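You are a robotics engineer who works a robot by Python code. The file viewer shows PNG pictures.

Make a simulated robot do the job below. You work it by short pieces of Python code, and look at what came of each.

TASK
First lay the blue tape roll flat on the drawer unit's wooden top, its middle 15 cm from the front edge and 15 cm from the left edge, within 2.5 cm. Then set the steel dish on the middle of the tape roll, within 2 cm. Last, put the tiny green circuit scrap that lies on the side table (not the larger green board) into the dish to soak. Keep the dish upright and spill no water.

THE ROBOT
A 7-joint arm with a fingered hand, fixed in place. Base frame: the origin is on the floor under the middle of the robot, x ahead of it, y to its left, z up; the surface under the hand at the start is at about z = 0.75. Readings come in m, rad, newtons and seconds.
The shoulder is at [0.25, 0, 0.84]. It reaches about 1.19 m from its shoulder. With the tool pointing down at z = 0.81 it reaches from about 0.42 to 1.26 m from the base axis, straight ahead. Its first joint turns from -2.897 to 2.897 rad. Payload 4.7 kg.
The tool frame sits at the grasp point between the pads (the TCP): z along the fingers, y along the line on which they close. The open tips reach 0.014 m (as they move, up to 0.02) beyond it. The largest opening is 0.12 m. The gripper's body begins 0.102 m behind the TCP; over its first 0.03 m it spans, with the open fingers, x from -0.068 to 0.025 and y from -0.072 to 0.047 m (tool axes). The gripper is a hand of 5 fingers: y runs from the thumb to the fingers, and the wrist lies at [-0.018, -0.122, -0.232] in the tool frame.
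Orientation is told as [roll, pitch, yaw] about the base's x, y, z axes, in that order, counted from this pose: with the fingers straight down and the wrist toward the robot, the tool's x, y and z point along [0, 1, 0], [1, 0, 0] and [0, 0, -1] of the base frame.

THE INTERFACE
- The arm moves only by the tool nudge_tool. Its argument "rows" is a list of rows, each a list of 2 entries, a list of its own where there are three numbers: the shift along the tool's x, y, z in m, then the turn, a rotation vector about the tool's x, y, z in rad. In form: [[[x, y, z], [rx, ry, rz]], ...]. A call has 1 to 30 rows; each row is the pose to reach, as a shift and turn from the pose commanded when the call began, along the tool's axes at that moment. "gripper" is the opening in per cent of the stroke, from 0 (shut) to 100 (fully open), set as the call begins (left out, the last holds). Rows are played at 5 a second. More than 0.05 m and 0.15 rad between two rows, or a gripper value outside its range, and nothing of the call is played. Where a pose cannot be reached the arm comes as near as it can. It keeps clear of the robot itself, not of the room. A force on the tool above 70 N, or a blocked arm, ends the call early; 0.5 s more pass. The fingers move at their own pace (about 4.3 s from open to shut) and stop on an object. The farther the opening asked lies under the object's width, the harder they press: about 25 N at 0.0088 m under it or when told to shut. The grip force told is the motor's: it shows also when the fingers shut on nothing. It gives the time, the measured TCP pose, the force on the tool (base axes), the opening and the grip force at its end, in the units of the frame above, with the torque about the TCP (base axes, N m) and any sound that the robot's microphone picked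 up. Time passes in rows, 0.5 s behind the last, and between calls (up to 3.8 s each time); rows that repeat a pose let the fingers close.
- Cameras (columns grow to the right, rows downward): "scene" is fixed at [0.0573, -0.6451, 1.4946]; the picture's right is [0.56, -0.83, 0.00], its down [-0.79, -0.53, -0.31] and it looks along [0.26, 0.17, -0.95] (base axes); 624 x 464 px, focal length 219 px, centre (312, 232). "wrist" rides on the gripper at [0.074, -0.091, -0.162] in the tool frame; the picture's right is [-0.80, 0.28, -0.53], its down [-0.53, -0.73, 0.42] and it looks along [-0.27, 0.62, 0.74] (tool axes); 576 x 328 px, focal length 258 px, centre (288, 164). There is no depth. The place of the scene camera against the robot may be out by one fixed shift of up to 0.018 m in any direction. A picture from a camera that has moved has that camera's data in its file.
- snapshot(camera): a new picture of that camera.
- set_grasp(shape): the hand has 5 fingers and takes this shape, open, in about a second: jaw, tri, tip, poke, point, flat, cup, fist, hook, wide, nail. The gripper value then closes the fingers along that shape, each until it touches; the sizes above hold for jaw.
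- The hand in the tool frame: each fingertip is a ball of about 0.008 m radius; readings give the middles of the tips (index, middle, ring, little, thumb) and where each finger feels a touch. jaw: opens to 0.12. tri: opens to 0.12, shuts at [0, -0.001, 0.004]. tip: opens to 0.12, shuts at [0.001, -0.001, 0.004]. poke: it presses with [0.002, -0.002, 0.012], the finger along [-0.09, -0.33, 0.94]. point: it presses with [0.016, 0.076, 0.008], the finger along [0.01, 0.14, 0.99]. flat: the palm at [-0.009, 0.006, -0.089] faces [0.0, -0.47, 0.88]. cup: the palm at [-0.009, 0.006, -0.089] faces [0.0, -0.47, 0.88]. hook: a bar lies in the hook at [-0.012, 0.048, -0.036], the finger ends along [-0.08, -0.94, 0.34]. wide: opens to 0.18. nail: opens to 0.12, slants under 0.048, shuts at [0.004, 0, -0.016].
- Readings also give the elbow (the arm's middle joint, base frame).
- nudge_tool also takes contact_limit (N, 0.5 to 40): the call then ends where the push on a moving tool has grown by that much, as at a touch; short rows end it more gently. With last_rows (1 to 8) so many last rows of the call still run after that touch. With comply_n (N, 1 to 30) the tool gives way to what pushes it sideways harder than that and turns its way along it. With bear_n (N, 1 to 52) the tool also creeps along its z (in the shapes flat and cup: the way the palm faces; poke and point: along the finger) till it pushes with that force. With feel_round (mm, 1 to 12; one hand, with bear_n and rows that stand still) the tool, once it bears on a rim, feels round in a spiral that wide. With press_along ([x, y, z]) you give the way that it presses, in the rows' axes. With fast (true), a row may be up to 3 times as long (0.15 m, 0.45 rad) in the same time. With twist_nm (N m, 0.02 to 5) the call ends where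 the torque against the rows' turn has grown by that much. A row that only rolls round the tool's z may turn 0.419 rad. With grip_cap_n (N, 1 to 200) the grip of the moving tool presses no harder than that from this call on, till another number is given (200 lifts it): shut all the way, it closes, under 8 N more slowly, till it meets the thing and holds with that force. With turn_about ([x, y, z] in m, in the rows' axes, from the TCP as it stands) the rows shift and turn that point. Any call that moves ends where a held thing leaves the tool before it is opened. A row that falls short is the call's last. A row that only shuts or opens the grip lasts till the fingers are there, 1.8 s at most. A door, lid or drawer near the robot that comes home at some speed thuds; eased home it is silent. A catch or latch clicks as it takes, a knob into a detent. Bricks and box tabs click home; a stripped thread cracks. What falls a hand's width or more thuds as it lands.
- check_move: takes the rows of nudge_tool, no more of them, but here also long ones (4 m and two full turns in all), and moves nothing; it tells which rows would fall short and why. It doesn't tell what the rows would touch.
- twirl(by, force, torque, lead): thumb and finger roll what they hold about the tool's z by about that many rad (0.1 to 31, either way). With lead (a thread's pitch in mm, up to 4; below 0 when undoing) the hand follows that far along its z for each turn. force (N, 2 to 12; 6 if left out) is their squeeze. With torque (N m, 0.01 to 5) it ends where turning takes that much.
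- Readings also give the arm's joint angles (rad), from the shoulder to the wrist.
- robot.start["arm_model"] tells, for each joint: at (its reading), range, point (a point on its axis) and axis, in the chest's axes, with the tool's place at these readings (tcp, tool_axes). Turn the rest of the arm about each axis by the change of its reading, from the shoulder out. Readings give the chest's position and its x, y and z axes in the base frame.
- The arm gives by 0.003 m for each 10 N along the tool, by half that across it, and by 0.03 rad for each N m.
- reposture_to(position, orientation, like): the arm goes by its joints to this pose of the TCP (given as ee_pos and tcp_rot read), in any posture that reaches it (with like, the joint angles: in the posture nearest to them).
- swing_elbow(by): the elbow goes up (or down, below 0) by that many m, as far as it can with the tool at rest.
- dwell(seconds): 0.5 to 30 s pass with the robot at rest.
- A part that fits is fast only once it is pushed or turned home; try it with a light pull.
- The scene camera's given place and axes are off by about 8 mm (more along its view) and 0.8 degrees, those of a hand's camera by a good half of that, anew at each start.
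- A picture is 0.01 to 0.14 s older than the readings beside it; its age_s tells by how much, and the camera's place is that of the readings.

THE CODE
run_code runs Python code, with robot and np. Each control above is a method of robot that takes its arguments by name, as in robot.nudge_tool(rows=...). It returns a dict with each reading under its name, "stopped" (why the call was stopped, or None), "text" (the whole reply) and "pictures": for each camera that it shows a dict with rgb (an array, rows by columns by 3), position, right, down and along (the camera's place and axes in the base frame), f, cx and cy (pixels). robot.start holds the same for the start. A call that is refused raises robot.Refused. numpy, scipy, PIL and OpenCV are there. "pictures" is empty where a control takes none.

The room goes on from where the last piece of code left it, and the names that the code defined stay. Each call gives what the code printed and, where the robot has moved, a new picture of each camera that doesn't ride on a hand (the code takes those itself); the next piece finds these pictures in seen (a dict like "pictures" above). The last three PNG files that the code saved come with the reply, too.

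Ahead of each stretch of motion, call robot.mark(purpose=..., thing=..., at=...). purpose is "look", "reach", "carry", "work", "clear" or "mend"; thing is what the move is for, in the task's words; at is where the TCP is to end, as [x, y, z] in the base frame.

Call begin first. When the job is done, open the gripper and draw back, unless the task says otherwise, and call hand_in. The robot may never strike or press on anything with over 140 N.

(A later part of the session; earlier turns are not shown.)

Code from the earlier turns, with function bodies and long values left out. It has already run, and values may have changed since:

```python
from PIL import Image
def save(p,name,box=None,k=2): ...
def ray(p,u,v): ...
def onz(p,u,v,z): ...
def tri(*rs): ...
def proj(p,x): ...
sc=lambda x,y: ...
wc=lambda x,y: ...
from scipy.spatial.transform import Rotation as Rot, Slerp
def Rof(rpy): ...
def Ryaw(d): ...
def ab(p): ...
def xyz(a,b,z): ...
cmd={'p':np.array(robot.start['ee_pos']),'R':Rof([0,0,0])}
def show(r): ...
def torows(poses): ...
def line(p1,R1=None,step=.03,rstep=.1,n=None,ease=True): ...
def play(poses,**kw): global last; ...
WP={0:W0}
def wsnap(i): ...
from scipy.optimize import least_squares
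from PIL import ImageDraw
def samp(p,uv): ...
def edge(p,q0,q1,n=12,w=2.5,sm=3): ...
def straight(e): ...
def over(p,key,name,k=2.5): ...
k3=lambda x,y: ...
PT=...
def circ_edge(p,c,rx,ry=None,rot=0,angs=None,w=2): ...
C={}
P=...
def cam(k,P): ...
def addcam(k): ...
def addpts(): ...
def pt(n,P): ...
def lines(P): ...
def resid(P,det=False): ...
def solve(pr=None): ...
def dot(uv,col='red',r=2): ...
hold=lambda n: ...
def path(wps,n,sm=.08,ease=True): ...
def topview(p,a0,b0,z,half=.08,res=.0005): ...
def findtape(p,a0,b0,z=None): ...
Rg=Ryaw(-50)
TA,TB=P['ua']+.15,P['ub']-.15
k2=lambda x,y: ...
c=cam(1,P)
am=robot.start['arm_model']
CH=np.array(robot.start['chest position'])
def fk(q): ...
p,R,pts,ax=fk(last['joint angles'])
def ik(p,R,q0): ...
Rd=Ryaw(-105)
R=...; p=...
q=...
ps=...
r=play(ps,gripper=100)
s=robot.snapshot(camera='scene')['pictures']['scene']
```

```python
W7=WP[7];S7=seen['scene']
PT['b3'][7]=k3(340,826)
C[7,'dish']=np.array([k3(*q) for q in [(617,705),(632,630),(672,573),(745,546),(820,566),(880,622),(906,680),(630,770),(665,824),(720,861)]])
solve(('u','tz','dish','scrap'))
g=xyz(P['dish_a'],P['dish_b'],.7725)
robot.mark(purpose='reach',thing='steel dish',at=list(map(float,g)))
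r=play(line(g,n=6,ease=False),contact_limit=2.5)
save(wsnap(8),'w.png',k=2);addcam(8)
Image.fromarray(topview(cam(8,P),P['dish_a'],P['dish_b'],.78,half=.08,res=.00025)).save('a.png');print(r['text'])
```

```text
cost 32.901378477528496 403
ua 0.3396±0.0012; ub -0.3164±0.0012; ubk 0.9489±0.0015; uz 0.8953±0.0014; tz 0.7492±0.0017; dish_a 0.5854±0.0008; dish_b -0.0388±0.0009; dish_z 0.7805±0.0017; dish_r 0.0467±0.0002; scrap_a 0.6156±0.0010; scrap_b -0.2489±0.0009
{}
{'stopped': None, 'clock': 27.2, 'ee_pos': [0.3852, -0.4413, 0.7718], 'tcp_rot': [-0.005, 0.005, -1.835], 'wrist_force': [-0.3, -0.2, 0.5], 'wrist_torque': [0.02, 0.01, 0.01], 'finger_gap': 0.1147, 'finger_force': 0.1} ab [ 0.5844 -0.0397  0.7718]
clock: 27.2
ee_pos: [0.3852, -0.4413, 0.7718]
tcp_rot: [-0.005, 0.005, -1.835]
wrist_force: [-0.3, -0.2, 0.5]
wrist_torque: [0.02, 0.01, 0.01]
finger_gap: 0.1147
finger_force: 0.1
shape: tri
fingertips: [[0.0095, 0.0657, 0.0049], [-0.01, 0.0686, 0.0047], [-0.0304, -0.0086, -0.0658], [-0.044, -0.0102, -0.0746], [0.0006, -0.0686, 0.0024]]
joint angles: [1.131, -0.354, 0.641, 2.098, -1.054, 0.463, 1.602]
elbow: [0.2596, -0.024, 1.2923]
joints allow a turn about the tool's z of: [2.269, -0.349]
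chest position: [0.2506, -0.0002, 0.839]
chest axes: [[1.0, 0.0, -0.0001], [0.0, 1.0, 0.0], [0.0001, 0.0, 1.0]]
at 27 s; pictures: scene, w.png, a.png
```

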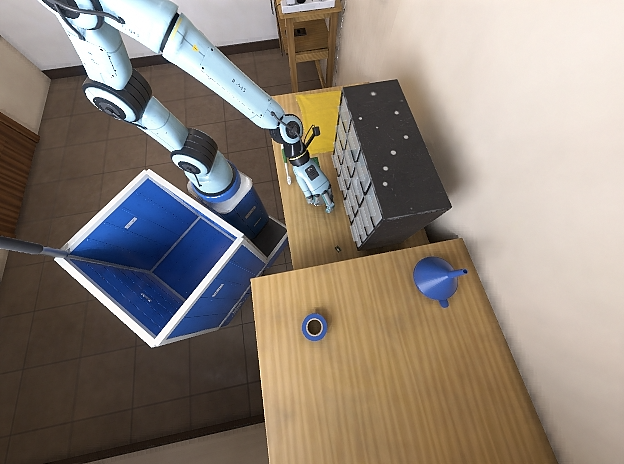

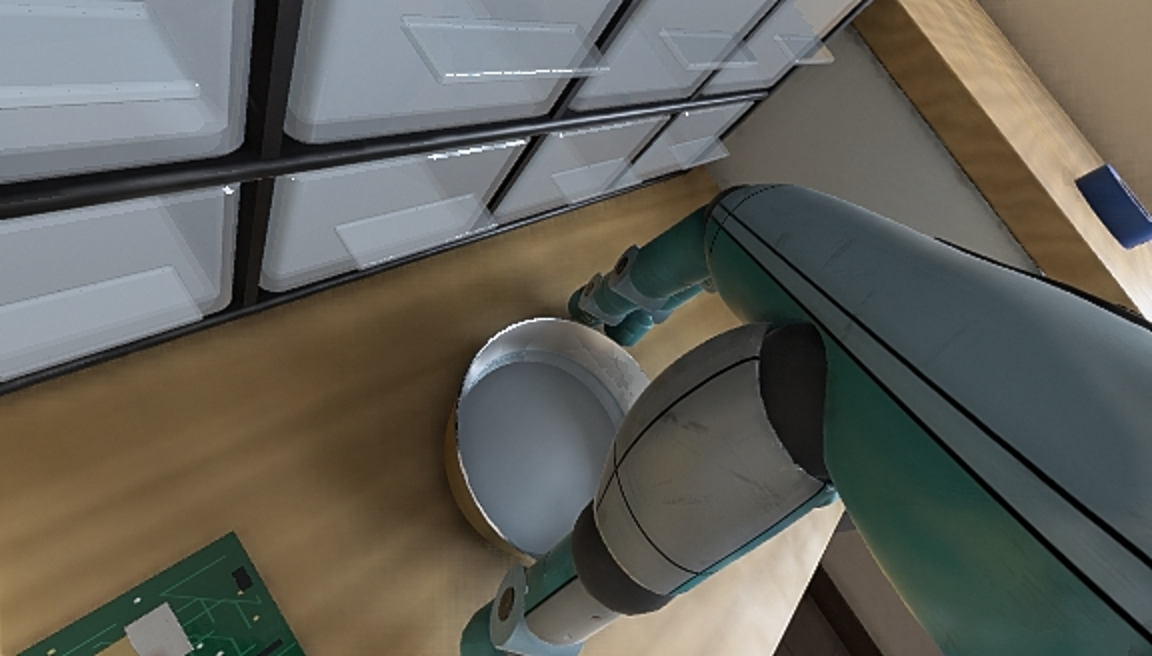

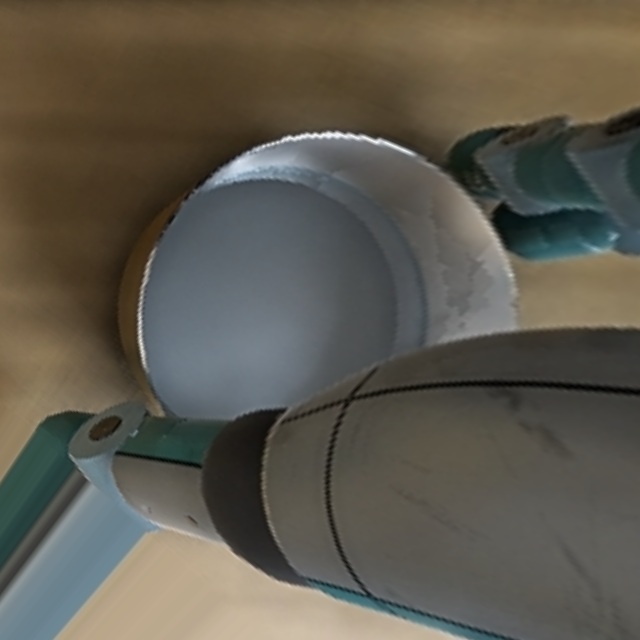

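```python
S8=seen['scene']
r=play(hold(1),gripper=55,grip_cap_n=9);print(r['text'])
save(wsnap(9),'w.png',k=2);addcam(9)
Image.fromarray(topview(cam(9,P),P['dish_a'],P['dish_b'],.782,half=.08,res=.00025)).save('a.png')
```

```text
{'stopped': None, 'clock': 28.8, 'ee_pos': [0.3852, -0.4413, 0.7716], 'tcp_rot': [-0.005, 0.005, -1.835], 'wrist_force': [0.0, -0.1, -0.7], 'wrist_torque': [0.0, 0.0, 0.01], 'finger_gap': 0.088, 'finger_force': 8.9} ab [ 0.5844 -0.0397  0.7716]
clock: 28.8
ee_pos: [0.3852, -0.4413, 0.7716]
tcp_rot: [-0.005, 0.005, -1.835]
wrist_force: [0.0, -0.1, -0.7]
mean force: [0.17, 0.03, -0.28]
wrist_torque: [0.0, 0.0, 0.01]
finger_gap: 0.088
finger_force: 8.9
shape: tri
fingertips: [[0.0097, 0.0588, 0.0061], [-0.0104, 0.0525, 0.0054], [-0.029, -0.0075, -0.0716], [-0.043, -0.0084, -0.0799], [0.0012, -0.0461, 0.0042]]
touch: [[0.0099, 0.0502, -0.0088], [-0.0089, 0.0471, 0.0029], -, -, [0.0011, -0.0396, -0.0011]]
joint angles: [1.131, -0.354, 0.641, 2.098, -1.056, 0.463, 1.604]
elbow: [0.2578, -0.0228, 1.2904]
joints allow a turn about the tool's z of: [2.269, -0.349]
chest position: [0.2506, -0.0002, 0.839]
chest axes: [[1.0, 0.0, -0.0001], [0.0, 1.0, 0.0001], [0.0001, -0.0001, 1.0]]
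at 29 s; pictures: scene, w.png, a.png
```

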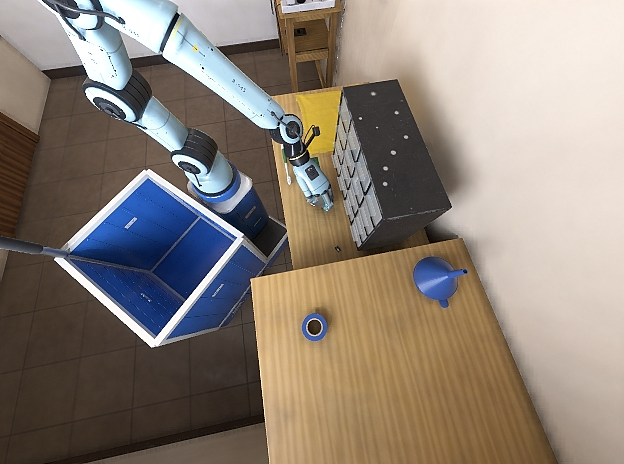

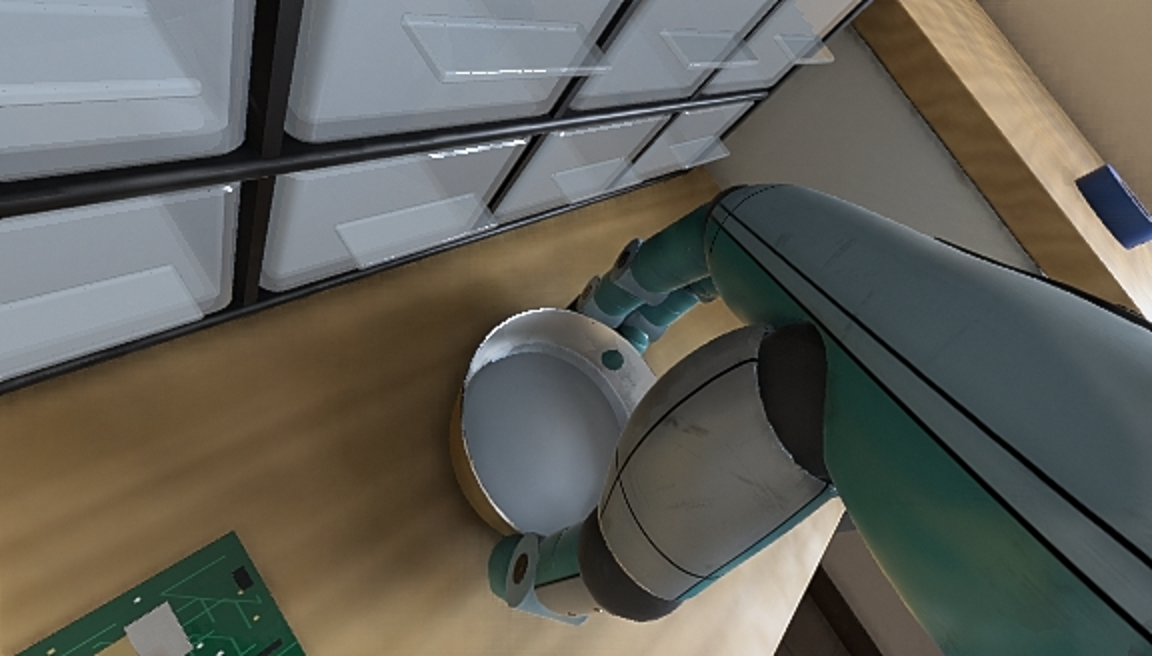

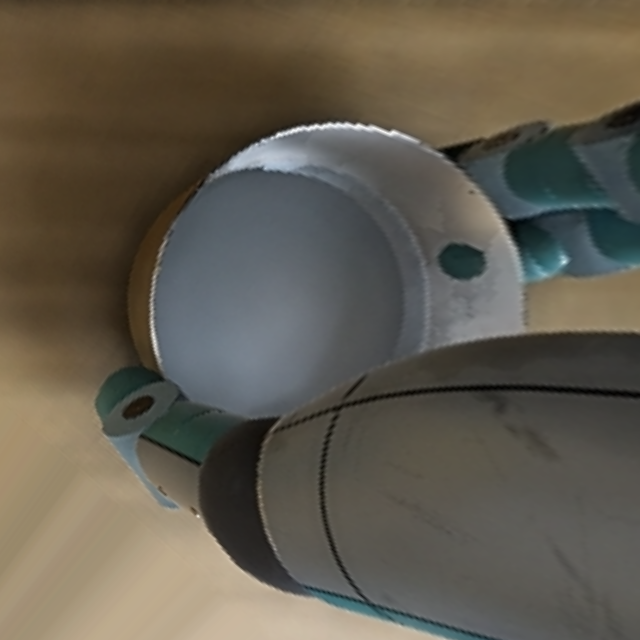

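```python
Rd=cmd['R']
robot.mark(purpose='carry',thing='steel dish',at=list(map(float,xyz(.4865,-.463,.937))))
r=play(line(cmd['p']+xyz(-.003,0,.04),n=7));print(r['text'])
save(wsnap(10),'w.png',k=2);addcam(10)
Image.fromarray(np.hstack([np.array(Image.fromarray(WP[k]['rgb']).crop((210,130,350,300)).resize((700,850),Image.BICUBIC)) for k in (9,10)])).save('a.png')
```

```text
{'stopped': None, 'clock': 30.9, 'ee_pos': [0.3835, -0.4384, 0.8113], 'tcp_rot': [-0.005, 0.005, -1.835], 'wrist_force': [-0.6, -0.1, -0.9], 'wrist_torque': [-0.02, 0.05, 0.0], 'finger_gap': 0.0863, 'finger_force': 8.8} ab [ 0.5812 -0.0388  0.8113]
clock: 30.9
ee_pos: [0.3835, -0.4384, 0.8113]
tcp_rot: [-0.005, 0.005, -1.835]
wrist_force: [-0.6, -0.1, -0.9]
wrist_torque: [-0.02, 0.05, 0.0]
finger_gap: 0.0863
finger_force: 8.8
shape: tri
fingertips: [[0.0097, 0.0588, 0.0061], [-0.0112, 0.053, 0.0038], [-0.0306, -0.0047, -0.0778], [-0.0445, -0.0061, -0.084], [0.0002, -0.0464, 0.003]]
touch: [[0.0099, 0.0496, -0.009], [-0.0087, 0.0472, 0.0031], -, -, [0.0006, -0.0388, 0.0002]]
joint angles: [1.133, -0.356, 0.531, 2.124, -0.92, 0.51, 1.449]
elbow: [0.251, 0.0026, 1.2999]
joints allow a turn about the tool's z of: [2.269, -0.349]
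chest position: [0.2506, -0.0002, 0.839]
chest axes: [[1.0, 0.0, -0.0001], [0.0, 1.0, 0.0], [0.0001, 0.0, 1.0]]
at 31 s; pictures: scene, w.png, a.png
```

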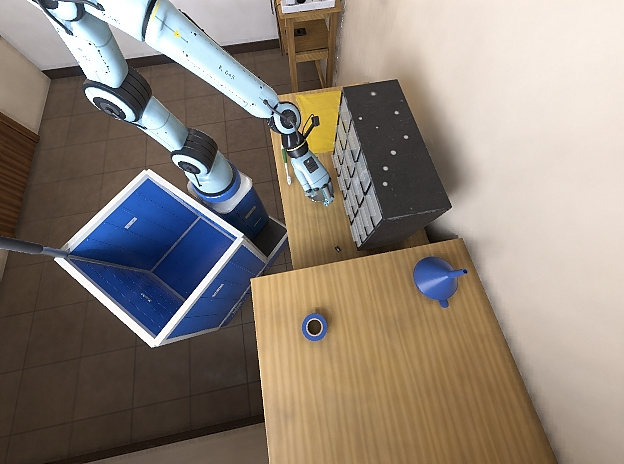

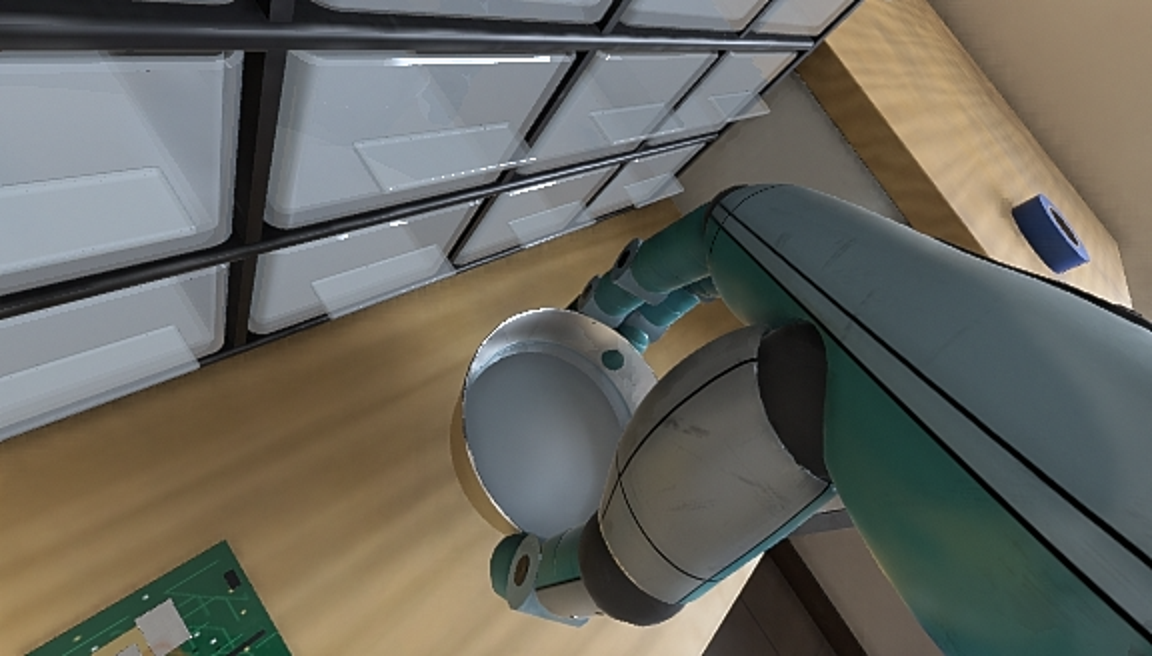

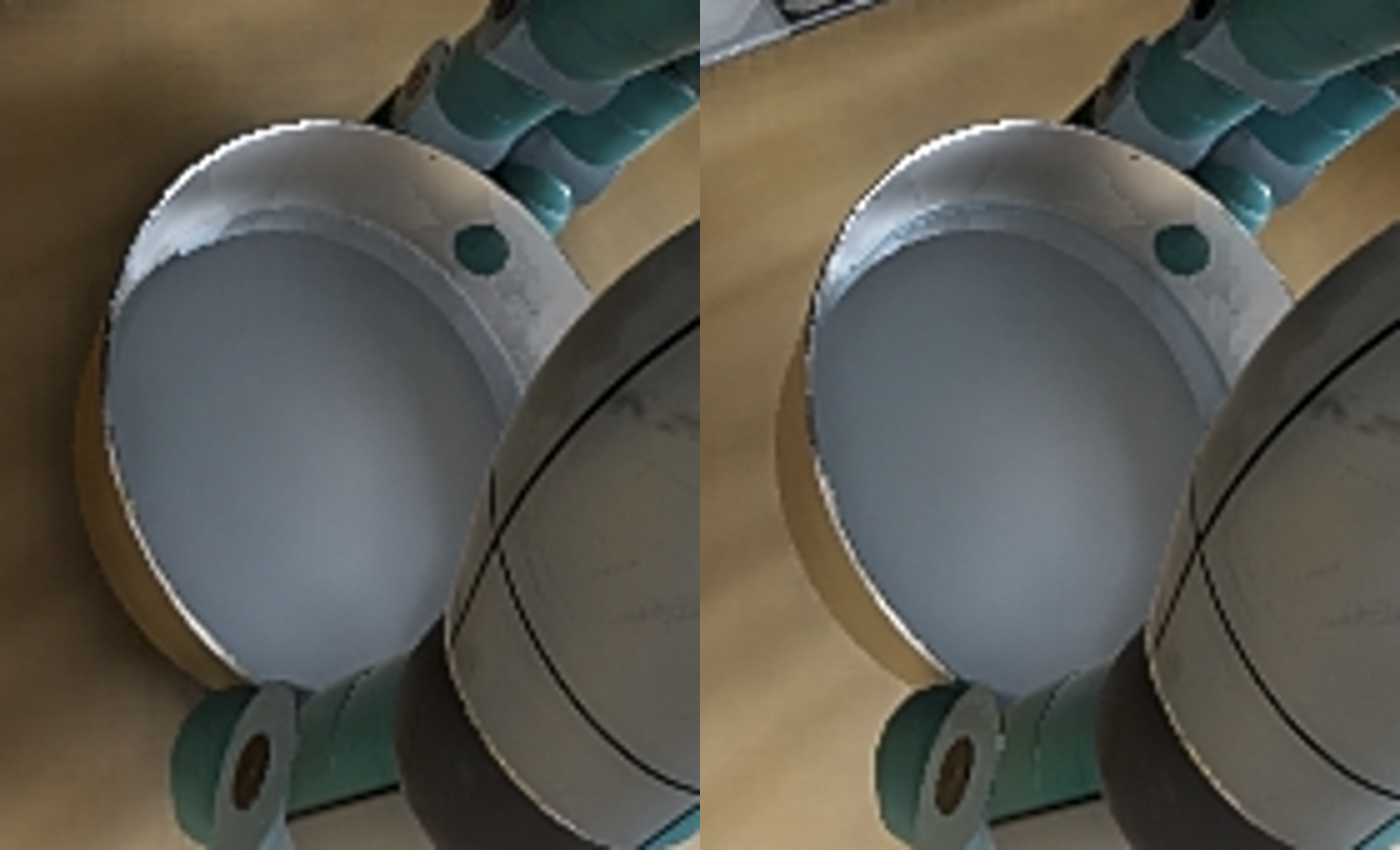

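```python
def fitc(p,uvs,z):
    X=np.array([ab(onz(p,*uv,z))[:2] for uv in uvs])
    s=least_squares(lambda c:np.linalg.norm(X-c[:2],axis=1)-c[2],[*X.mean(0),.04]);return s.x,np.abs(s.fun).max()
rim=[(210+(x-700)/5,130+y/5) for x,y in [(810,400),(828,260),(890,165),(1020,121),(1150,150),(1230,212),(1292,295),(832,520),(880,610),(945,683)]]
c,e=fitc(cam(10,P),rim,last['ee_pos'][2]+.009);off=c[:2]-ab(last['ee_pos'])[:2];print(c,e,off)
s=robot.snapshot(camera='scene')['pictures']['scene']; T=findtape(dict(cam('S',P),rgb=s['rgb']),TA,TB);print(T)
T=(T+[.4873,-.4657])/2 if np.linalg.norm(T-[.4873,-.4657])<.004 else T
ga,gb=T-off
ps=path([(xyz(.572,-.06,.89),Rd),(xyz(.535,-.21,.985),Rd),(xyz(ga,gb+.02,.985),Rd),(xyz(ga,gb,.96),Rd)],30,sm=.06)
print(robot.check_move(rows=torows(ps))['text'])
robot.mark(purpose='carry',thing='steel dish',at=list(map(float,xyz(ga,gb,.936))))
r=play(ps);print(r['text'])
save(wsnap(11),'w.png',k=3);addcam(11)
im=Image.open('w.png');d=ImageDraw.Draw(im)
for t in np.linspace(0,6.28,40):
    for z,col in ((.9142,'red'),(.8953,'yellow')):
        u,v=3*proj(cam(11,P),xyz(T[0]+.0312*np.cos(t),T[1]+.0312*np.sin(t),z));d.ellipse([u-1,v-1,u+1,v+1],fill=col)
im.save('w.png')
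```

```text
[ 0.5849 -0.043   0.0474] 0.0007846821261333486 [ 0.0037 -0.0041]
[ 0.4883 -0.4662]
every row is in reach
fingertips at the last pose, as now bent (base frame): [[0.009, -0.727, 0.954], [-0.01, -0.716, 0.956], [-0.012, -0.656, 1.038], [-0.026, -0.651, 1.044], [0.027, -0.624, 0.957]]
{'stopped': None, 'clock': 37.5, 'ee_pos': [0.016, -0.6696, 0.9588], 'tcp_rot': [-0.008, 0.002, -1.835], 'wrist_force': [0.0, -0.1, -0.1], 'wrist_torque': [0.01, 0.01, 0.0], 'finger_gap': 0.0869, 'finger_force': 8.9} ab [ 0.4848 -0.4622  0.9588]
clock: 37.5
ee_pos: [0.016, -0.6696, 0.9588]
tcp_rot: [-0.008, 0.002, -1.835]
wrist_force: [0.0, -0.1, -0.1]
wrist_torque: [0.01, 0.01, 0.0]
finger_gap: 0.0869
finger_force: 8.9
shape: tri
fingertips: [[0.0097, 0.0588, 0.0061], [-0.0099, 0.053, 0.0047], [-0.0306, -0.0047, -0.0778], [-0.0445, -0.0061, -0.084], [-0.0015, -0.0458, 0.0042]]
touch: [[0.0093, 0.0496, -0.0084], [-0.0075, 0.0462, 0.0035], -, -, [-0.0001, -0.039, -0.0001]]
joint angles: [1.951, 0.164, 0.195, 1.545, 0.117, 0.599, -0.194]
elbow: [0.1886, -0.1528, 1.292]
joints allow a turn about the tool's z of: [2.443, -2.094]
chest position: [0.2505, -0.0002, 0.839]
chest axes: [[1.0, 0.0, -0.0001], [0.0, 1.0, 0.0001], [0.0001, -0.0001, 1.0]]
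at 38 s; pictures: scene, w.png
```

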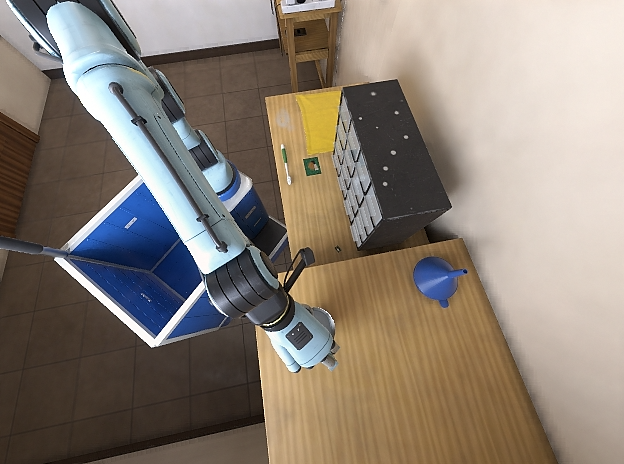

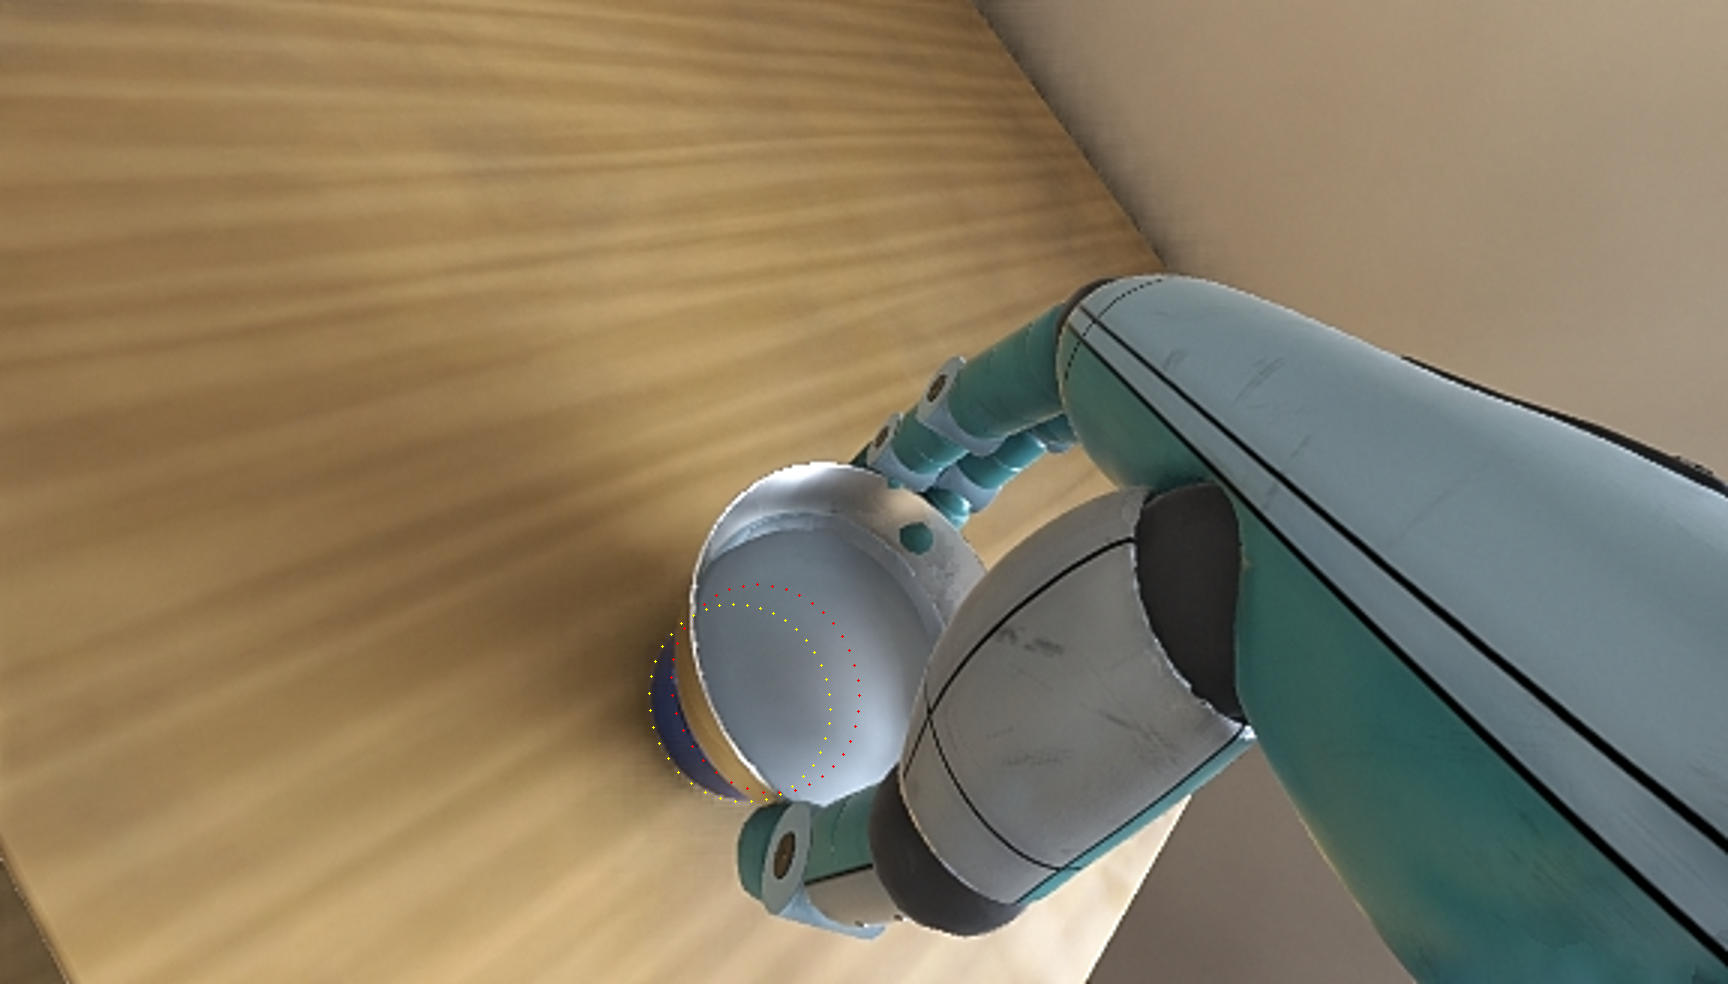

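```python
r=play(line(xyz(ga,gb,.9345),n=8,ease=False),contact_limit=2);print(r['text'])
save(wsnap(12),'w.png',k=2);addcam(12)
```

```text
{'stopped': None, 'clock': 40.8, 'ee_pos': [0.015, -0.6676, 0.9358], 'tcp_rot': [-0.008, 0.002, -1.835], 'wrist_force': [-0.1, -0.5, -0.1], 'wrist_torque': [0.04, 0.02, 0.01], 'finger_gap': 0.0865, 'finger_force': 8.9} ab [ 0.4827 -0.4615  0.9358]
clock: 40.8
ee_pos: [0.015, -0.6676, 0.9358]
tcp_rot: [-0.008, 0.002, -1.835]
wrist_force: [-0.1, -0.5, -0.1]
wrist_torque: [0.04, 0.02, 0.01]
finger_gap: 0.0865
finger_force: 8.9
shape: tri
fingertips: [[0.0099, 0.0573, 0.0073], [-0.0099, 0.053, 0.0047], [-0.0306, -0.0047, -0.0778], [-0.0445, -0.0061, -0.084], [0.0002, -0.0459, 0.0038]]
touch: [[0.0101, 0.0498, -0.0087], [-0.0081, 0.0472, 0.0032], -, -, [0.0004, -0.0401, -0.0014]]
joint angles: [1.953, 0.166, 0.218, 1.569, 0.127, 0.55, -0.208]
elbow: [0.1833, -0.1553, 1.2901]
joints allow a turn about the tool's z of: [2.443, -2.269]
chest position: [0.2505, -0.0002, 0.839]
chest axes: [[1.0, 0.0, -0.0001], [0.0, 1.0, 0.0001], [0.0001, -0.0001, 1.0]]
at 41 s; pictures: scene, w.png
```

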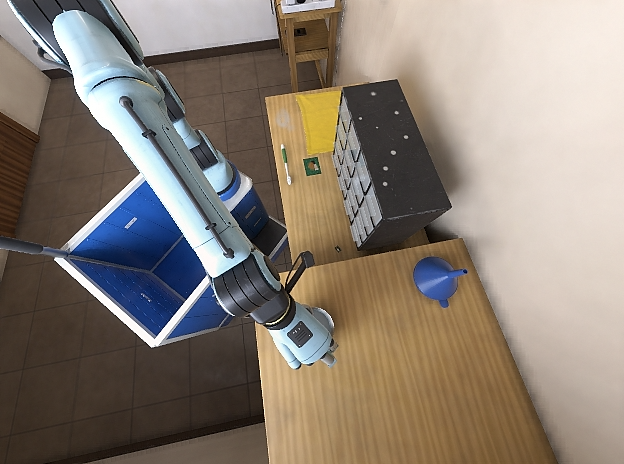

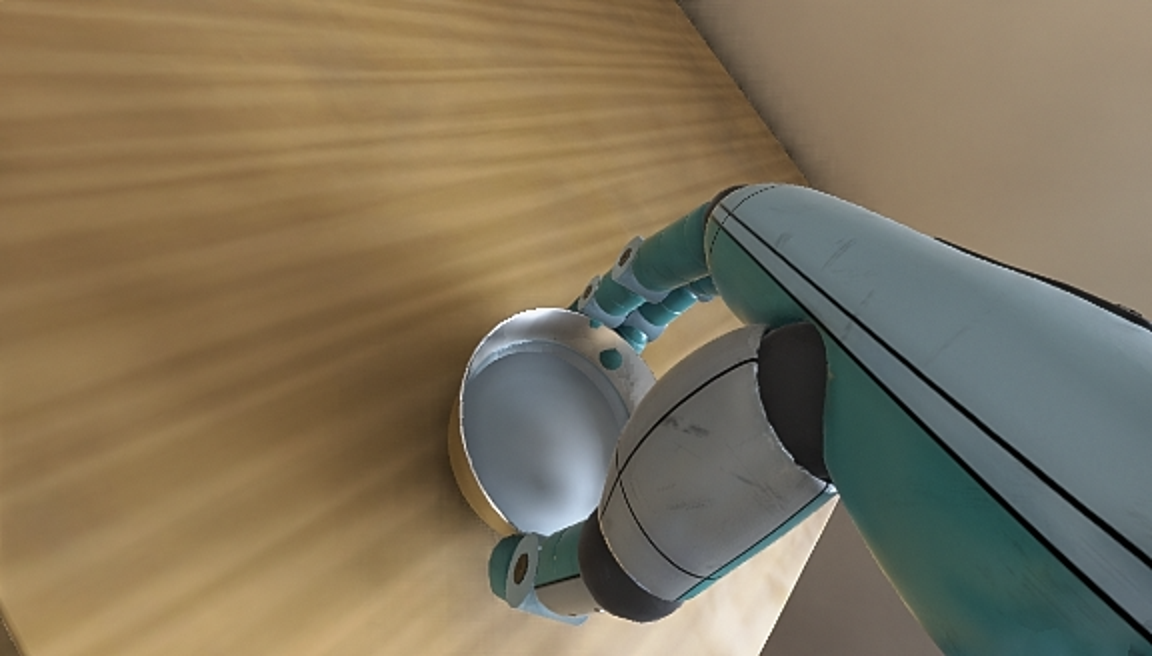

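```python
r=play(line(xyz(ga+.0005,gb,.9305),n=5,ease=False),contact_limit=1.5);print(r['text'])
save(wsnap(12),'w.png',k=2)
```

```text
{'stopped': "stopped in row 3: the force on the tool changed by as much as was asked; the commanded pose now lies on the row's line, as far along as the tool got", 'clock': 41.9, 'ee_pos': [0.0152, -0.6677, 0.9355], 'tcp_rot': [-0.008, 0.002, -1.835], 'wrist_force': [1.0, 0.5, 0.1], 'wrist_torque': [-0.06, 0.03, 0.03], 'finger_gap': 0.0865, 'finger_force': 8.9} ab [ 0.4829 -0.4614  0.9355]
clock: 41.9
ee_pos: [0.0152, -0.6677, 0.9355]
tcp_rot: [-0.008, 0.002, -1.835]
wrist_force: [1.0, 0.5, 0.1]
wrist_torque: [-0.06, 0.03, 0.03]
finger_gap: 0.0865
finger_force: 8.9
shape: tri
fingertips: [[0.0099, 0.0573, 0.0073], [-0.0102, 0.0516, 0.005], [-0.0306, -0.0047, -0.0778], [-0.0445, -0.0061, -0.084], [0.0018, -0.0459, 0.004]]
touch: [[0.0093, 0.0496, -0.0082], [-0.0075, 0.0469, 0.0032], -, -, [0.0018, -0.0399, -0.0013]]
joint angles: [1.953, 0.166, 0.22, 1.569, 0.127, 0.548, -0.208]
elbow: [0.1833, -0.1553, 1.2901]
joints allow a turn about the tool's z of: [2.443, -2.269]
chest position: [0.2506, -0.0002, 0.839]
chest axes: [[1.0, 0.0, -0.0001], [0.0, 1.0, 0.0001], [0.0001, -0.0001, 1.0]]
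stopped in row 3: the force on the tool changed by as much as was asked; the commanded pose now lies on the row's line, as far along as the tool got
at 42 s; pictures: scene, w.png
```

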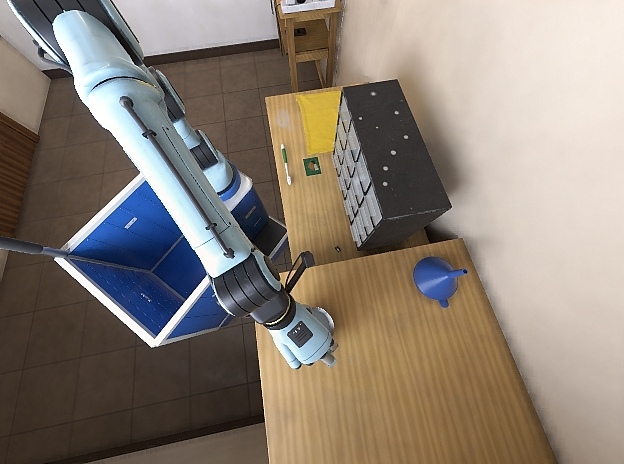

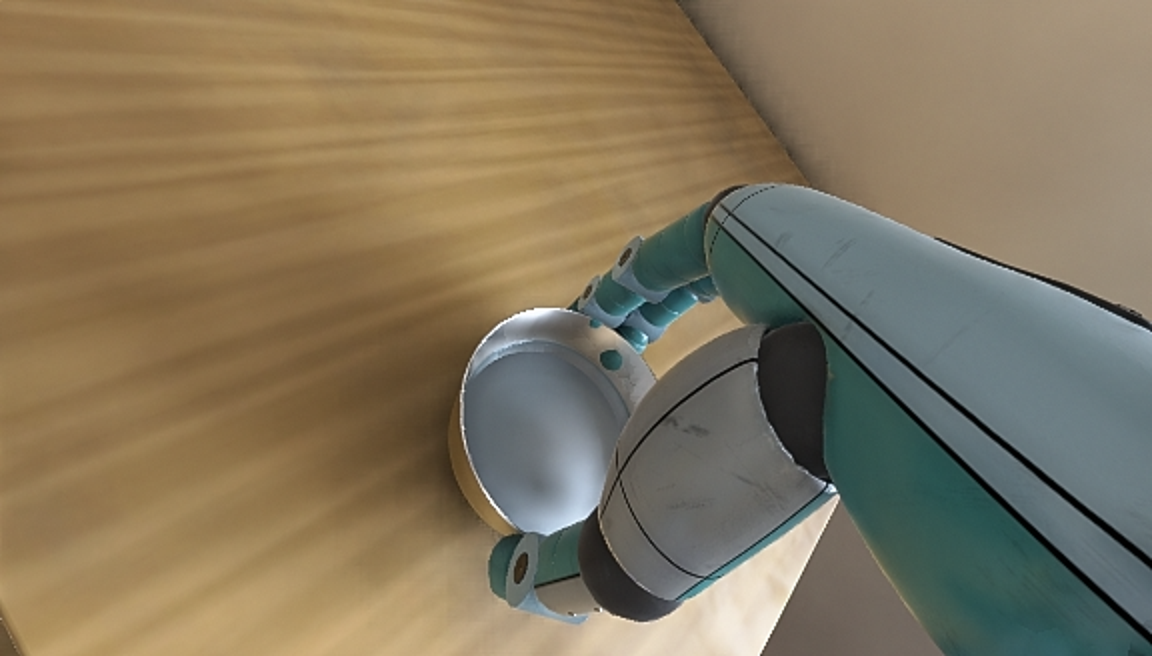

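```python
cmd['p']=xyz(ga,gb,.9345);cmd['R']=Rd
robot.mark(purpose='clear',thing='steel dish',at=list(map(float,xyz(.54,-.33,.995))))
r=play(hold(1),gripper=100);print(r['fingertips'],r.get('touch'))
save(wsnap(13),'w0.png',k=2);addcam(13)
if r['finger_gap']>.11 and 'touch:' not in r['text']:
    r=play(path([(xyz(ga,gb,.995),Rd),(xyz(.54,-.33,.995),Rd)],11,sm=.07))
    robot.mark(purpose='reach',thing='tiny green circuit scrap',at=list(map(float,xyz(.6156,-.249,.755))))
    r=robot.set_grasp(shape='nail');last=r;print(r['text'])
    save(wsnap(14),'w.png',k=3);addcam(14)
```

```text
{'stopped': None, 'clock': 43.6, 'ee_pos': [0.0152, -0.6678, 0.9354], 'tcp_rot': [-0.008, 0.002, -1.835], 'wrist_force': [0.3, 0.0, -0.4], 'wrist_torque': [0.02, -0.02, 0.01], 'finger_gap': 0.1199, 'finger_force': 0.0} ab [ 0.483  -0.4615  0.9354]
[[0.0107, 0.0671, 0.0034], [-0.0106, 0.0691, 0.0044], [-0.0301, -0.0098, -0.0656], [-0.0438, -0.009, -0.0755], [0.0005, -0.0693, 0.0012]] None
{'stopped': None, 'clock': 46.2, 'ee_pos': [0.1474, -0.6152, 0.996], 'tcp_rot': [-0.008, 0.001, -1.835], 'wrist_force': [-0.1, -0.2, -0.5], 'wrist_torque': [-0.01, -0.04, 0.0], 'finger_gap': 0.1199, 'finger_force': 0.1} ab [ 0.5392 -0.3308  0.996 ]
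clock: 47.1
ee_pos: [0.1474, -0.6152, 0.9959]
tcp_rot: [-0.008, 0.002, -1.835]
wrist_force: [0.6, 0.0, -0.1]
wrist_torque: [0.0, 0.0, -0.02]
finger_gap: 0.1136
finger_force: 0.2
shape: nail
fingertips: [[0.0, 0.0685, 0.0029], [-0.0114, -0.0041, -0.0498], [-0.0301, -0.0098, -0.0656], [-0.0442, -0.009, -0.0739], [0.0003, -0.0689, 0.0031]]
joint angles: [1.745, -0.035, 0.206, 1.702, -0.099, 0.628, 0.148]
elbow: [0.2369, -0.0731, 1.3169]
chest position: [0.2506, -0.0002, 0.839]
chest axes: [[1.0, 0.0, -0.0001], [0.0, 1.0, 0.0001], [0.0001, -0.0001, 1.0]]
at 47 s; pictures: scene, w0.png, w.png
```

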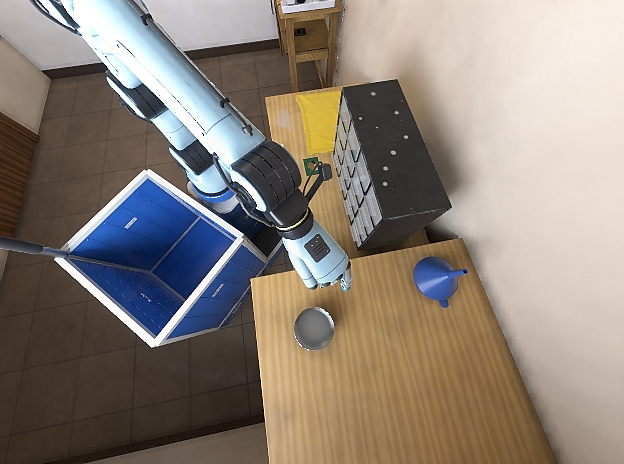

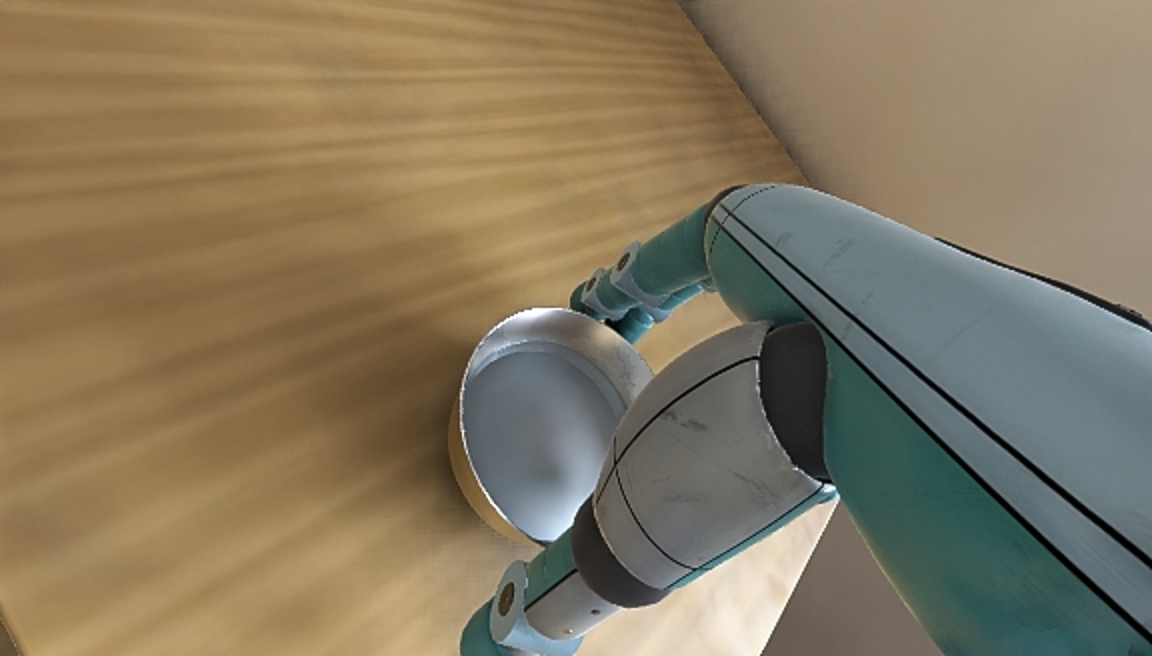

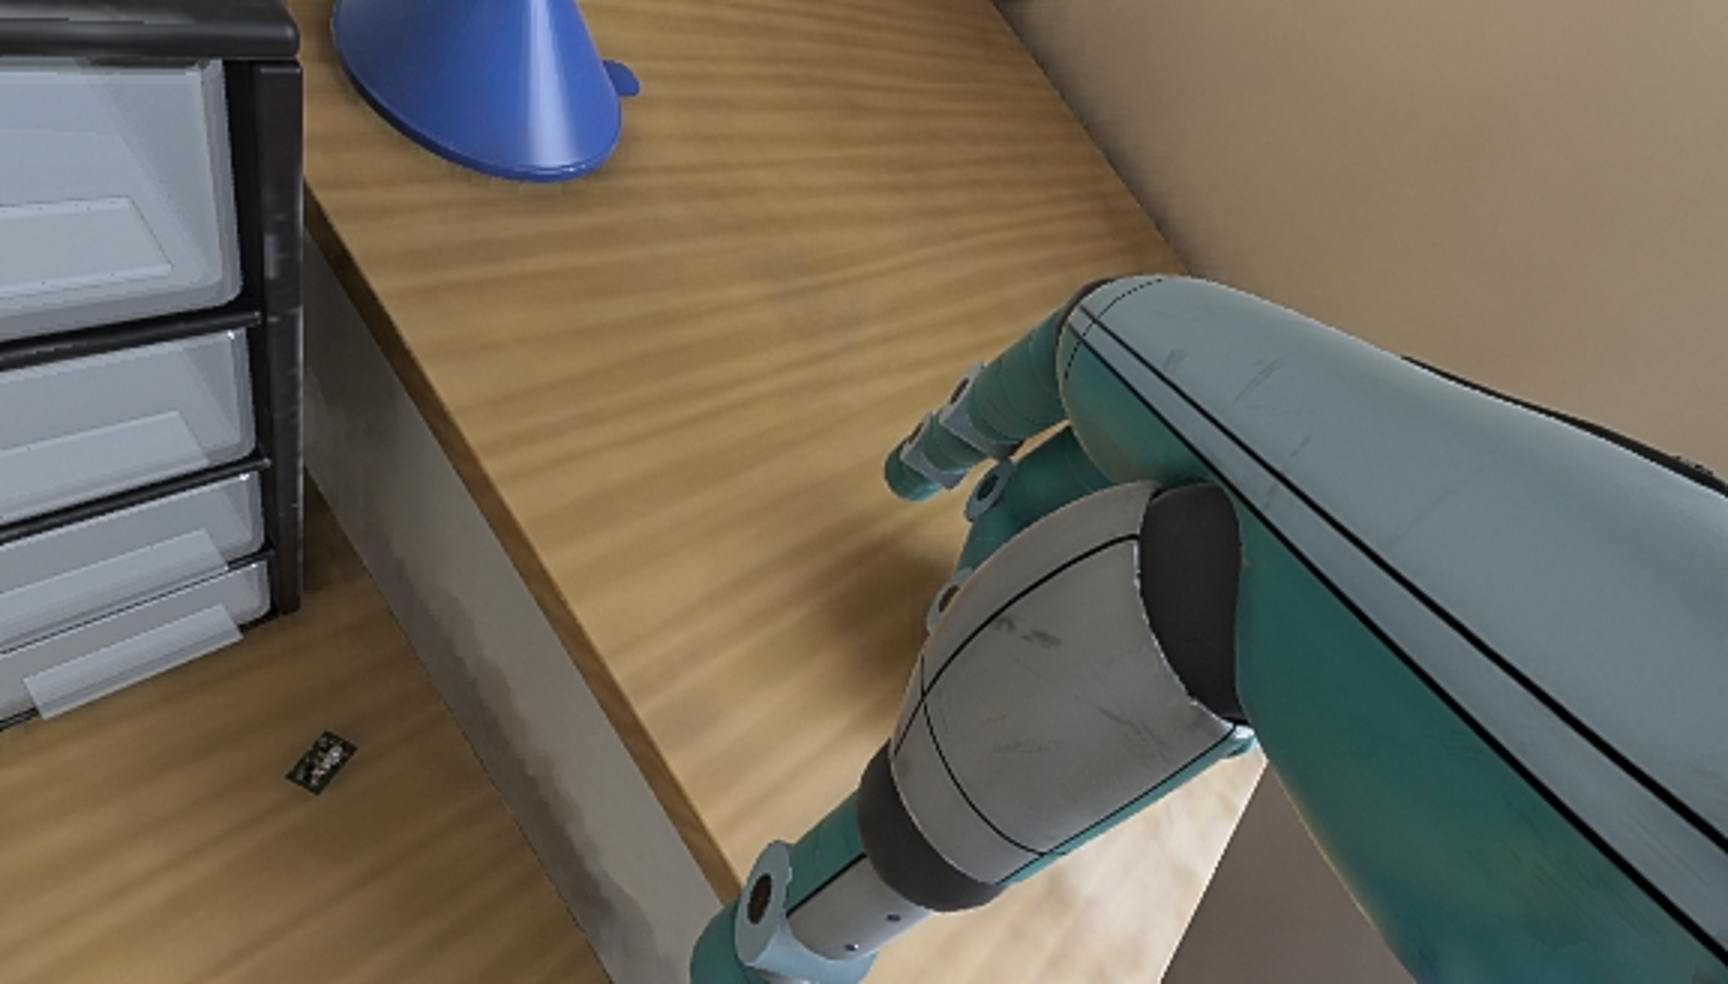

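```python
S14=seen['scene'];cs=dict(cam('S',P),rgb=S14['rgb']);h=ab(last['ee_pos'])
def grid(T,half,res,step=.01,marks=()):
    im=Image.fromarray(T);d=ImageDraw.Draw(im);n=T.shape[0]
    for x in np.arange(-half,half+1e-6,step):
        for y in np.arange(-half,half+1e-6,step):
            u,v=(x+half)/res,(y+half)/res;d.ellipse([u-.7,v-.7,u+.7,v+.7],fill='yellow')
    d.line([n/2-6,n/2,n/2+6,n/2],fill='red');d.line([n/2,n/2-6,n/2,n/2+6],fill='red')
    for k,x in marks:
        t=(half-x)/res; d.line([0,t,n,t] if k=='a' else [t,0,t,n],fill='red')
    return np.array(im)
Image.fromarray(np.hstack([grid(topview(cs,h[0],h[1],h[2]+dz,half=.15,res=.0005),.15,.0005,marks=[('a',.05),('b',-.0675)]) for dz in (.05,.10,.165)])).save('a.png')
Image.fromarray(np.hstack([grid(topview(cs,T[0],T[1],.9445,half=.06,res=.0002),.06,.0002),grid(np.clip(topview(cam(14,P),P['scrap_a'],P['scrap_b'],.751,half=.03,res=.0001)*1.6,0,255).astype(np.uint8),.03,.0001)])).save('b.png')
```

```text
at 47 s; pictures: a.png, b.png
```

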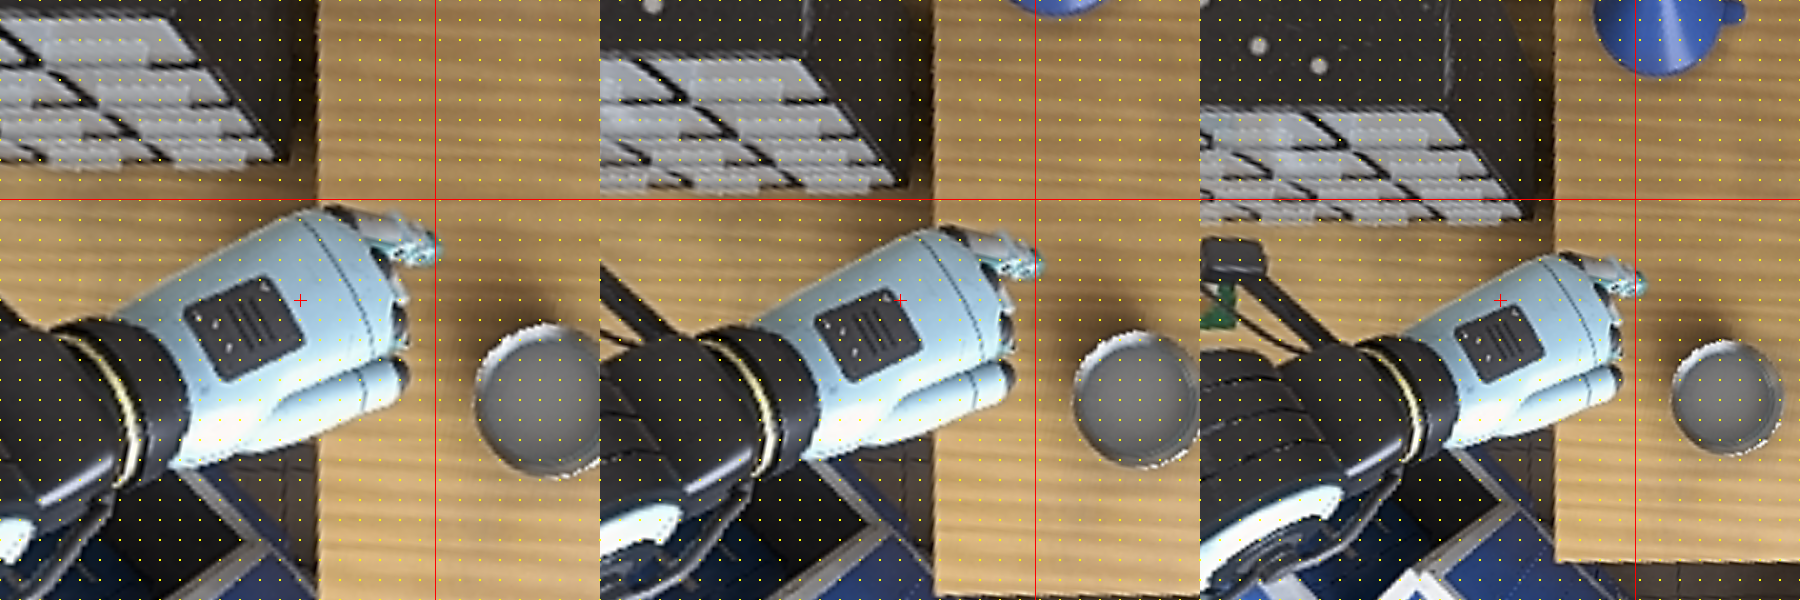

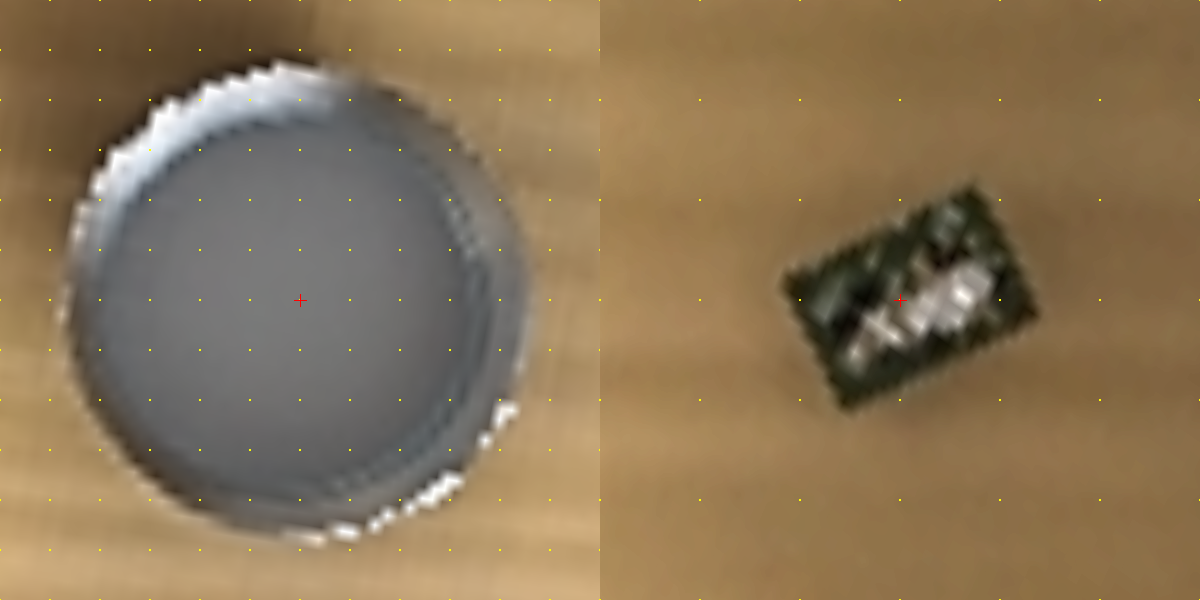

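```python
Rs=Ryaw(-108.5); SC=xyz(.6159,-.2499,.75)
ps=path([(xyz(.592,-.232,.96),Rs),(xyz(.606,-.24,.85),Rs),(xyz(.612,-.249,.78),Rs)],20,sm=.07)
print(robot.check_move(rows=torows(ps+[(xyz(.612,-.251,.735),Rs)]))['text'])
r=play(ps,gripper=28);print(r['text'])
save(wsnap(15),'w.png',k=3);addcam(15);save(WP[15],'a.png',(225,160,345,280),8)
Image.fromarray(grid(np.clip(topview(cam(15,P),.6159,-.2499,.751,half=.03,res=.0001)*1.6,0,255).astype(np.uint8),.03,.0001)).save('b.png')
```

```text
every row is in reach
fingertips at the last pose, as now bent (base frame): [[0.232, -0.673, 0.732], [0.245, -0.601, 0.791], [0.228, -0.591, 0.801], [0.215, -0.587, 0.809], [0.277, -0.544, 0.732]]
{'stopped': None, 'clock': 53.9, 'ee_pos': [0.2551, -0.607, 0.7796], 'tcp_rot': [-0.006, 0.002, -1.896], 'wrist_force': [0.4, 0.8, -0.3], 'wrist_torque': [0.0, -0.01, -0.01], 'finger_gap': 0.035, 'finger_force': 0.0} ab [ 0.6096 -0.2488  0.7796]
clock: 53.9
ee_pos: [0.2551, -0.607, 0.7796]
tcp_rot: [-0.006, 0.002, -1.896]
wrist_force: [0.4, 0.8, -0.3]
wrist_torque: [0.0, -0.01, -0.01]
finger_gap: 0.035
finger_force: 0.0
shape: nail
fingertips: [[0.0022, 0.0265, -0.0154], [-0.0099, -0.005, -0.0556], [-0.0288, -0.0077, -0.0665], [-0.0423, -0.0098, -0.0729], [0.0021, -0.0262, -0.0175]]
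joint angles: [1.511, -0.068, 0.581, 1.801, -0.824, 0.318, 1.108]
elbow: [0.2575, -0.1406, 1.2758]
joints allow a turn about the tool's z of: [2.443, -0.175]
chest position: [0.2506, -0.0002, 0.839]
chest axes: [[1.0, 0.0, -0.0001], [0.0, 1.0, 0.0001], [0.0001, -0.0001, 1.0]]
at 54 s; pictures: scene, w.png, a.png, b.png
```

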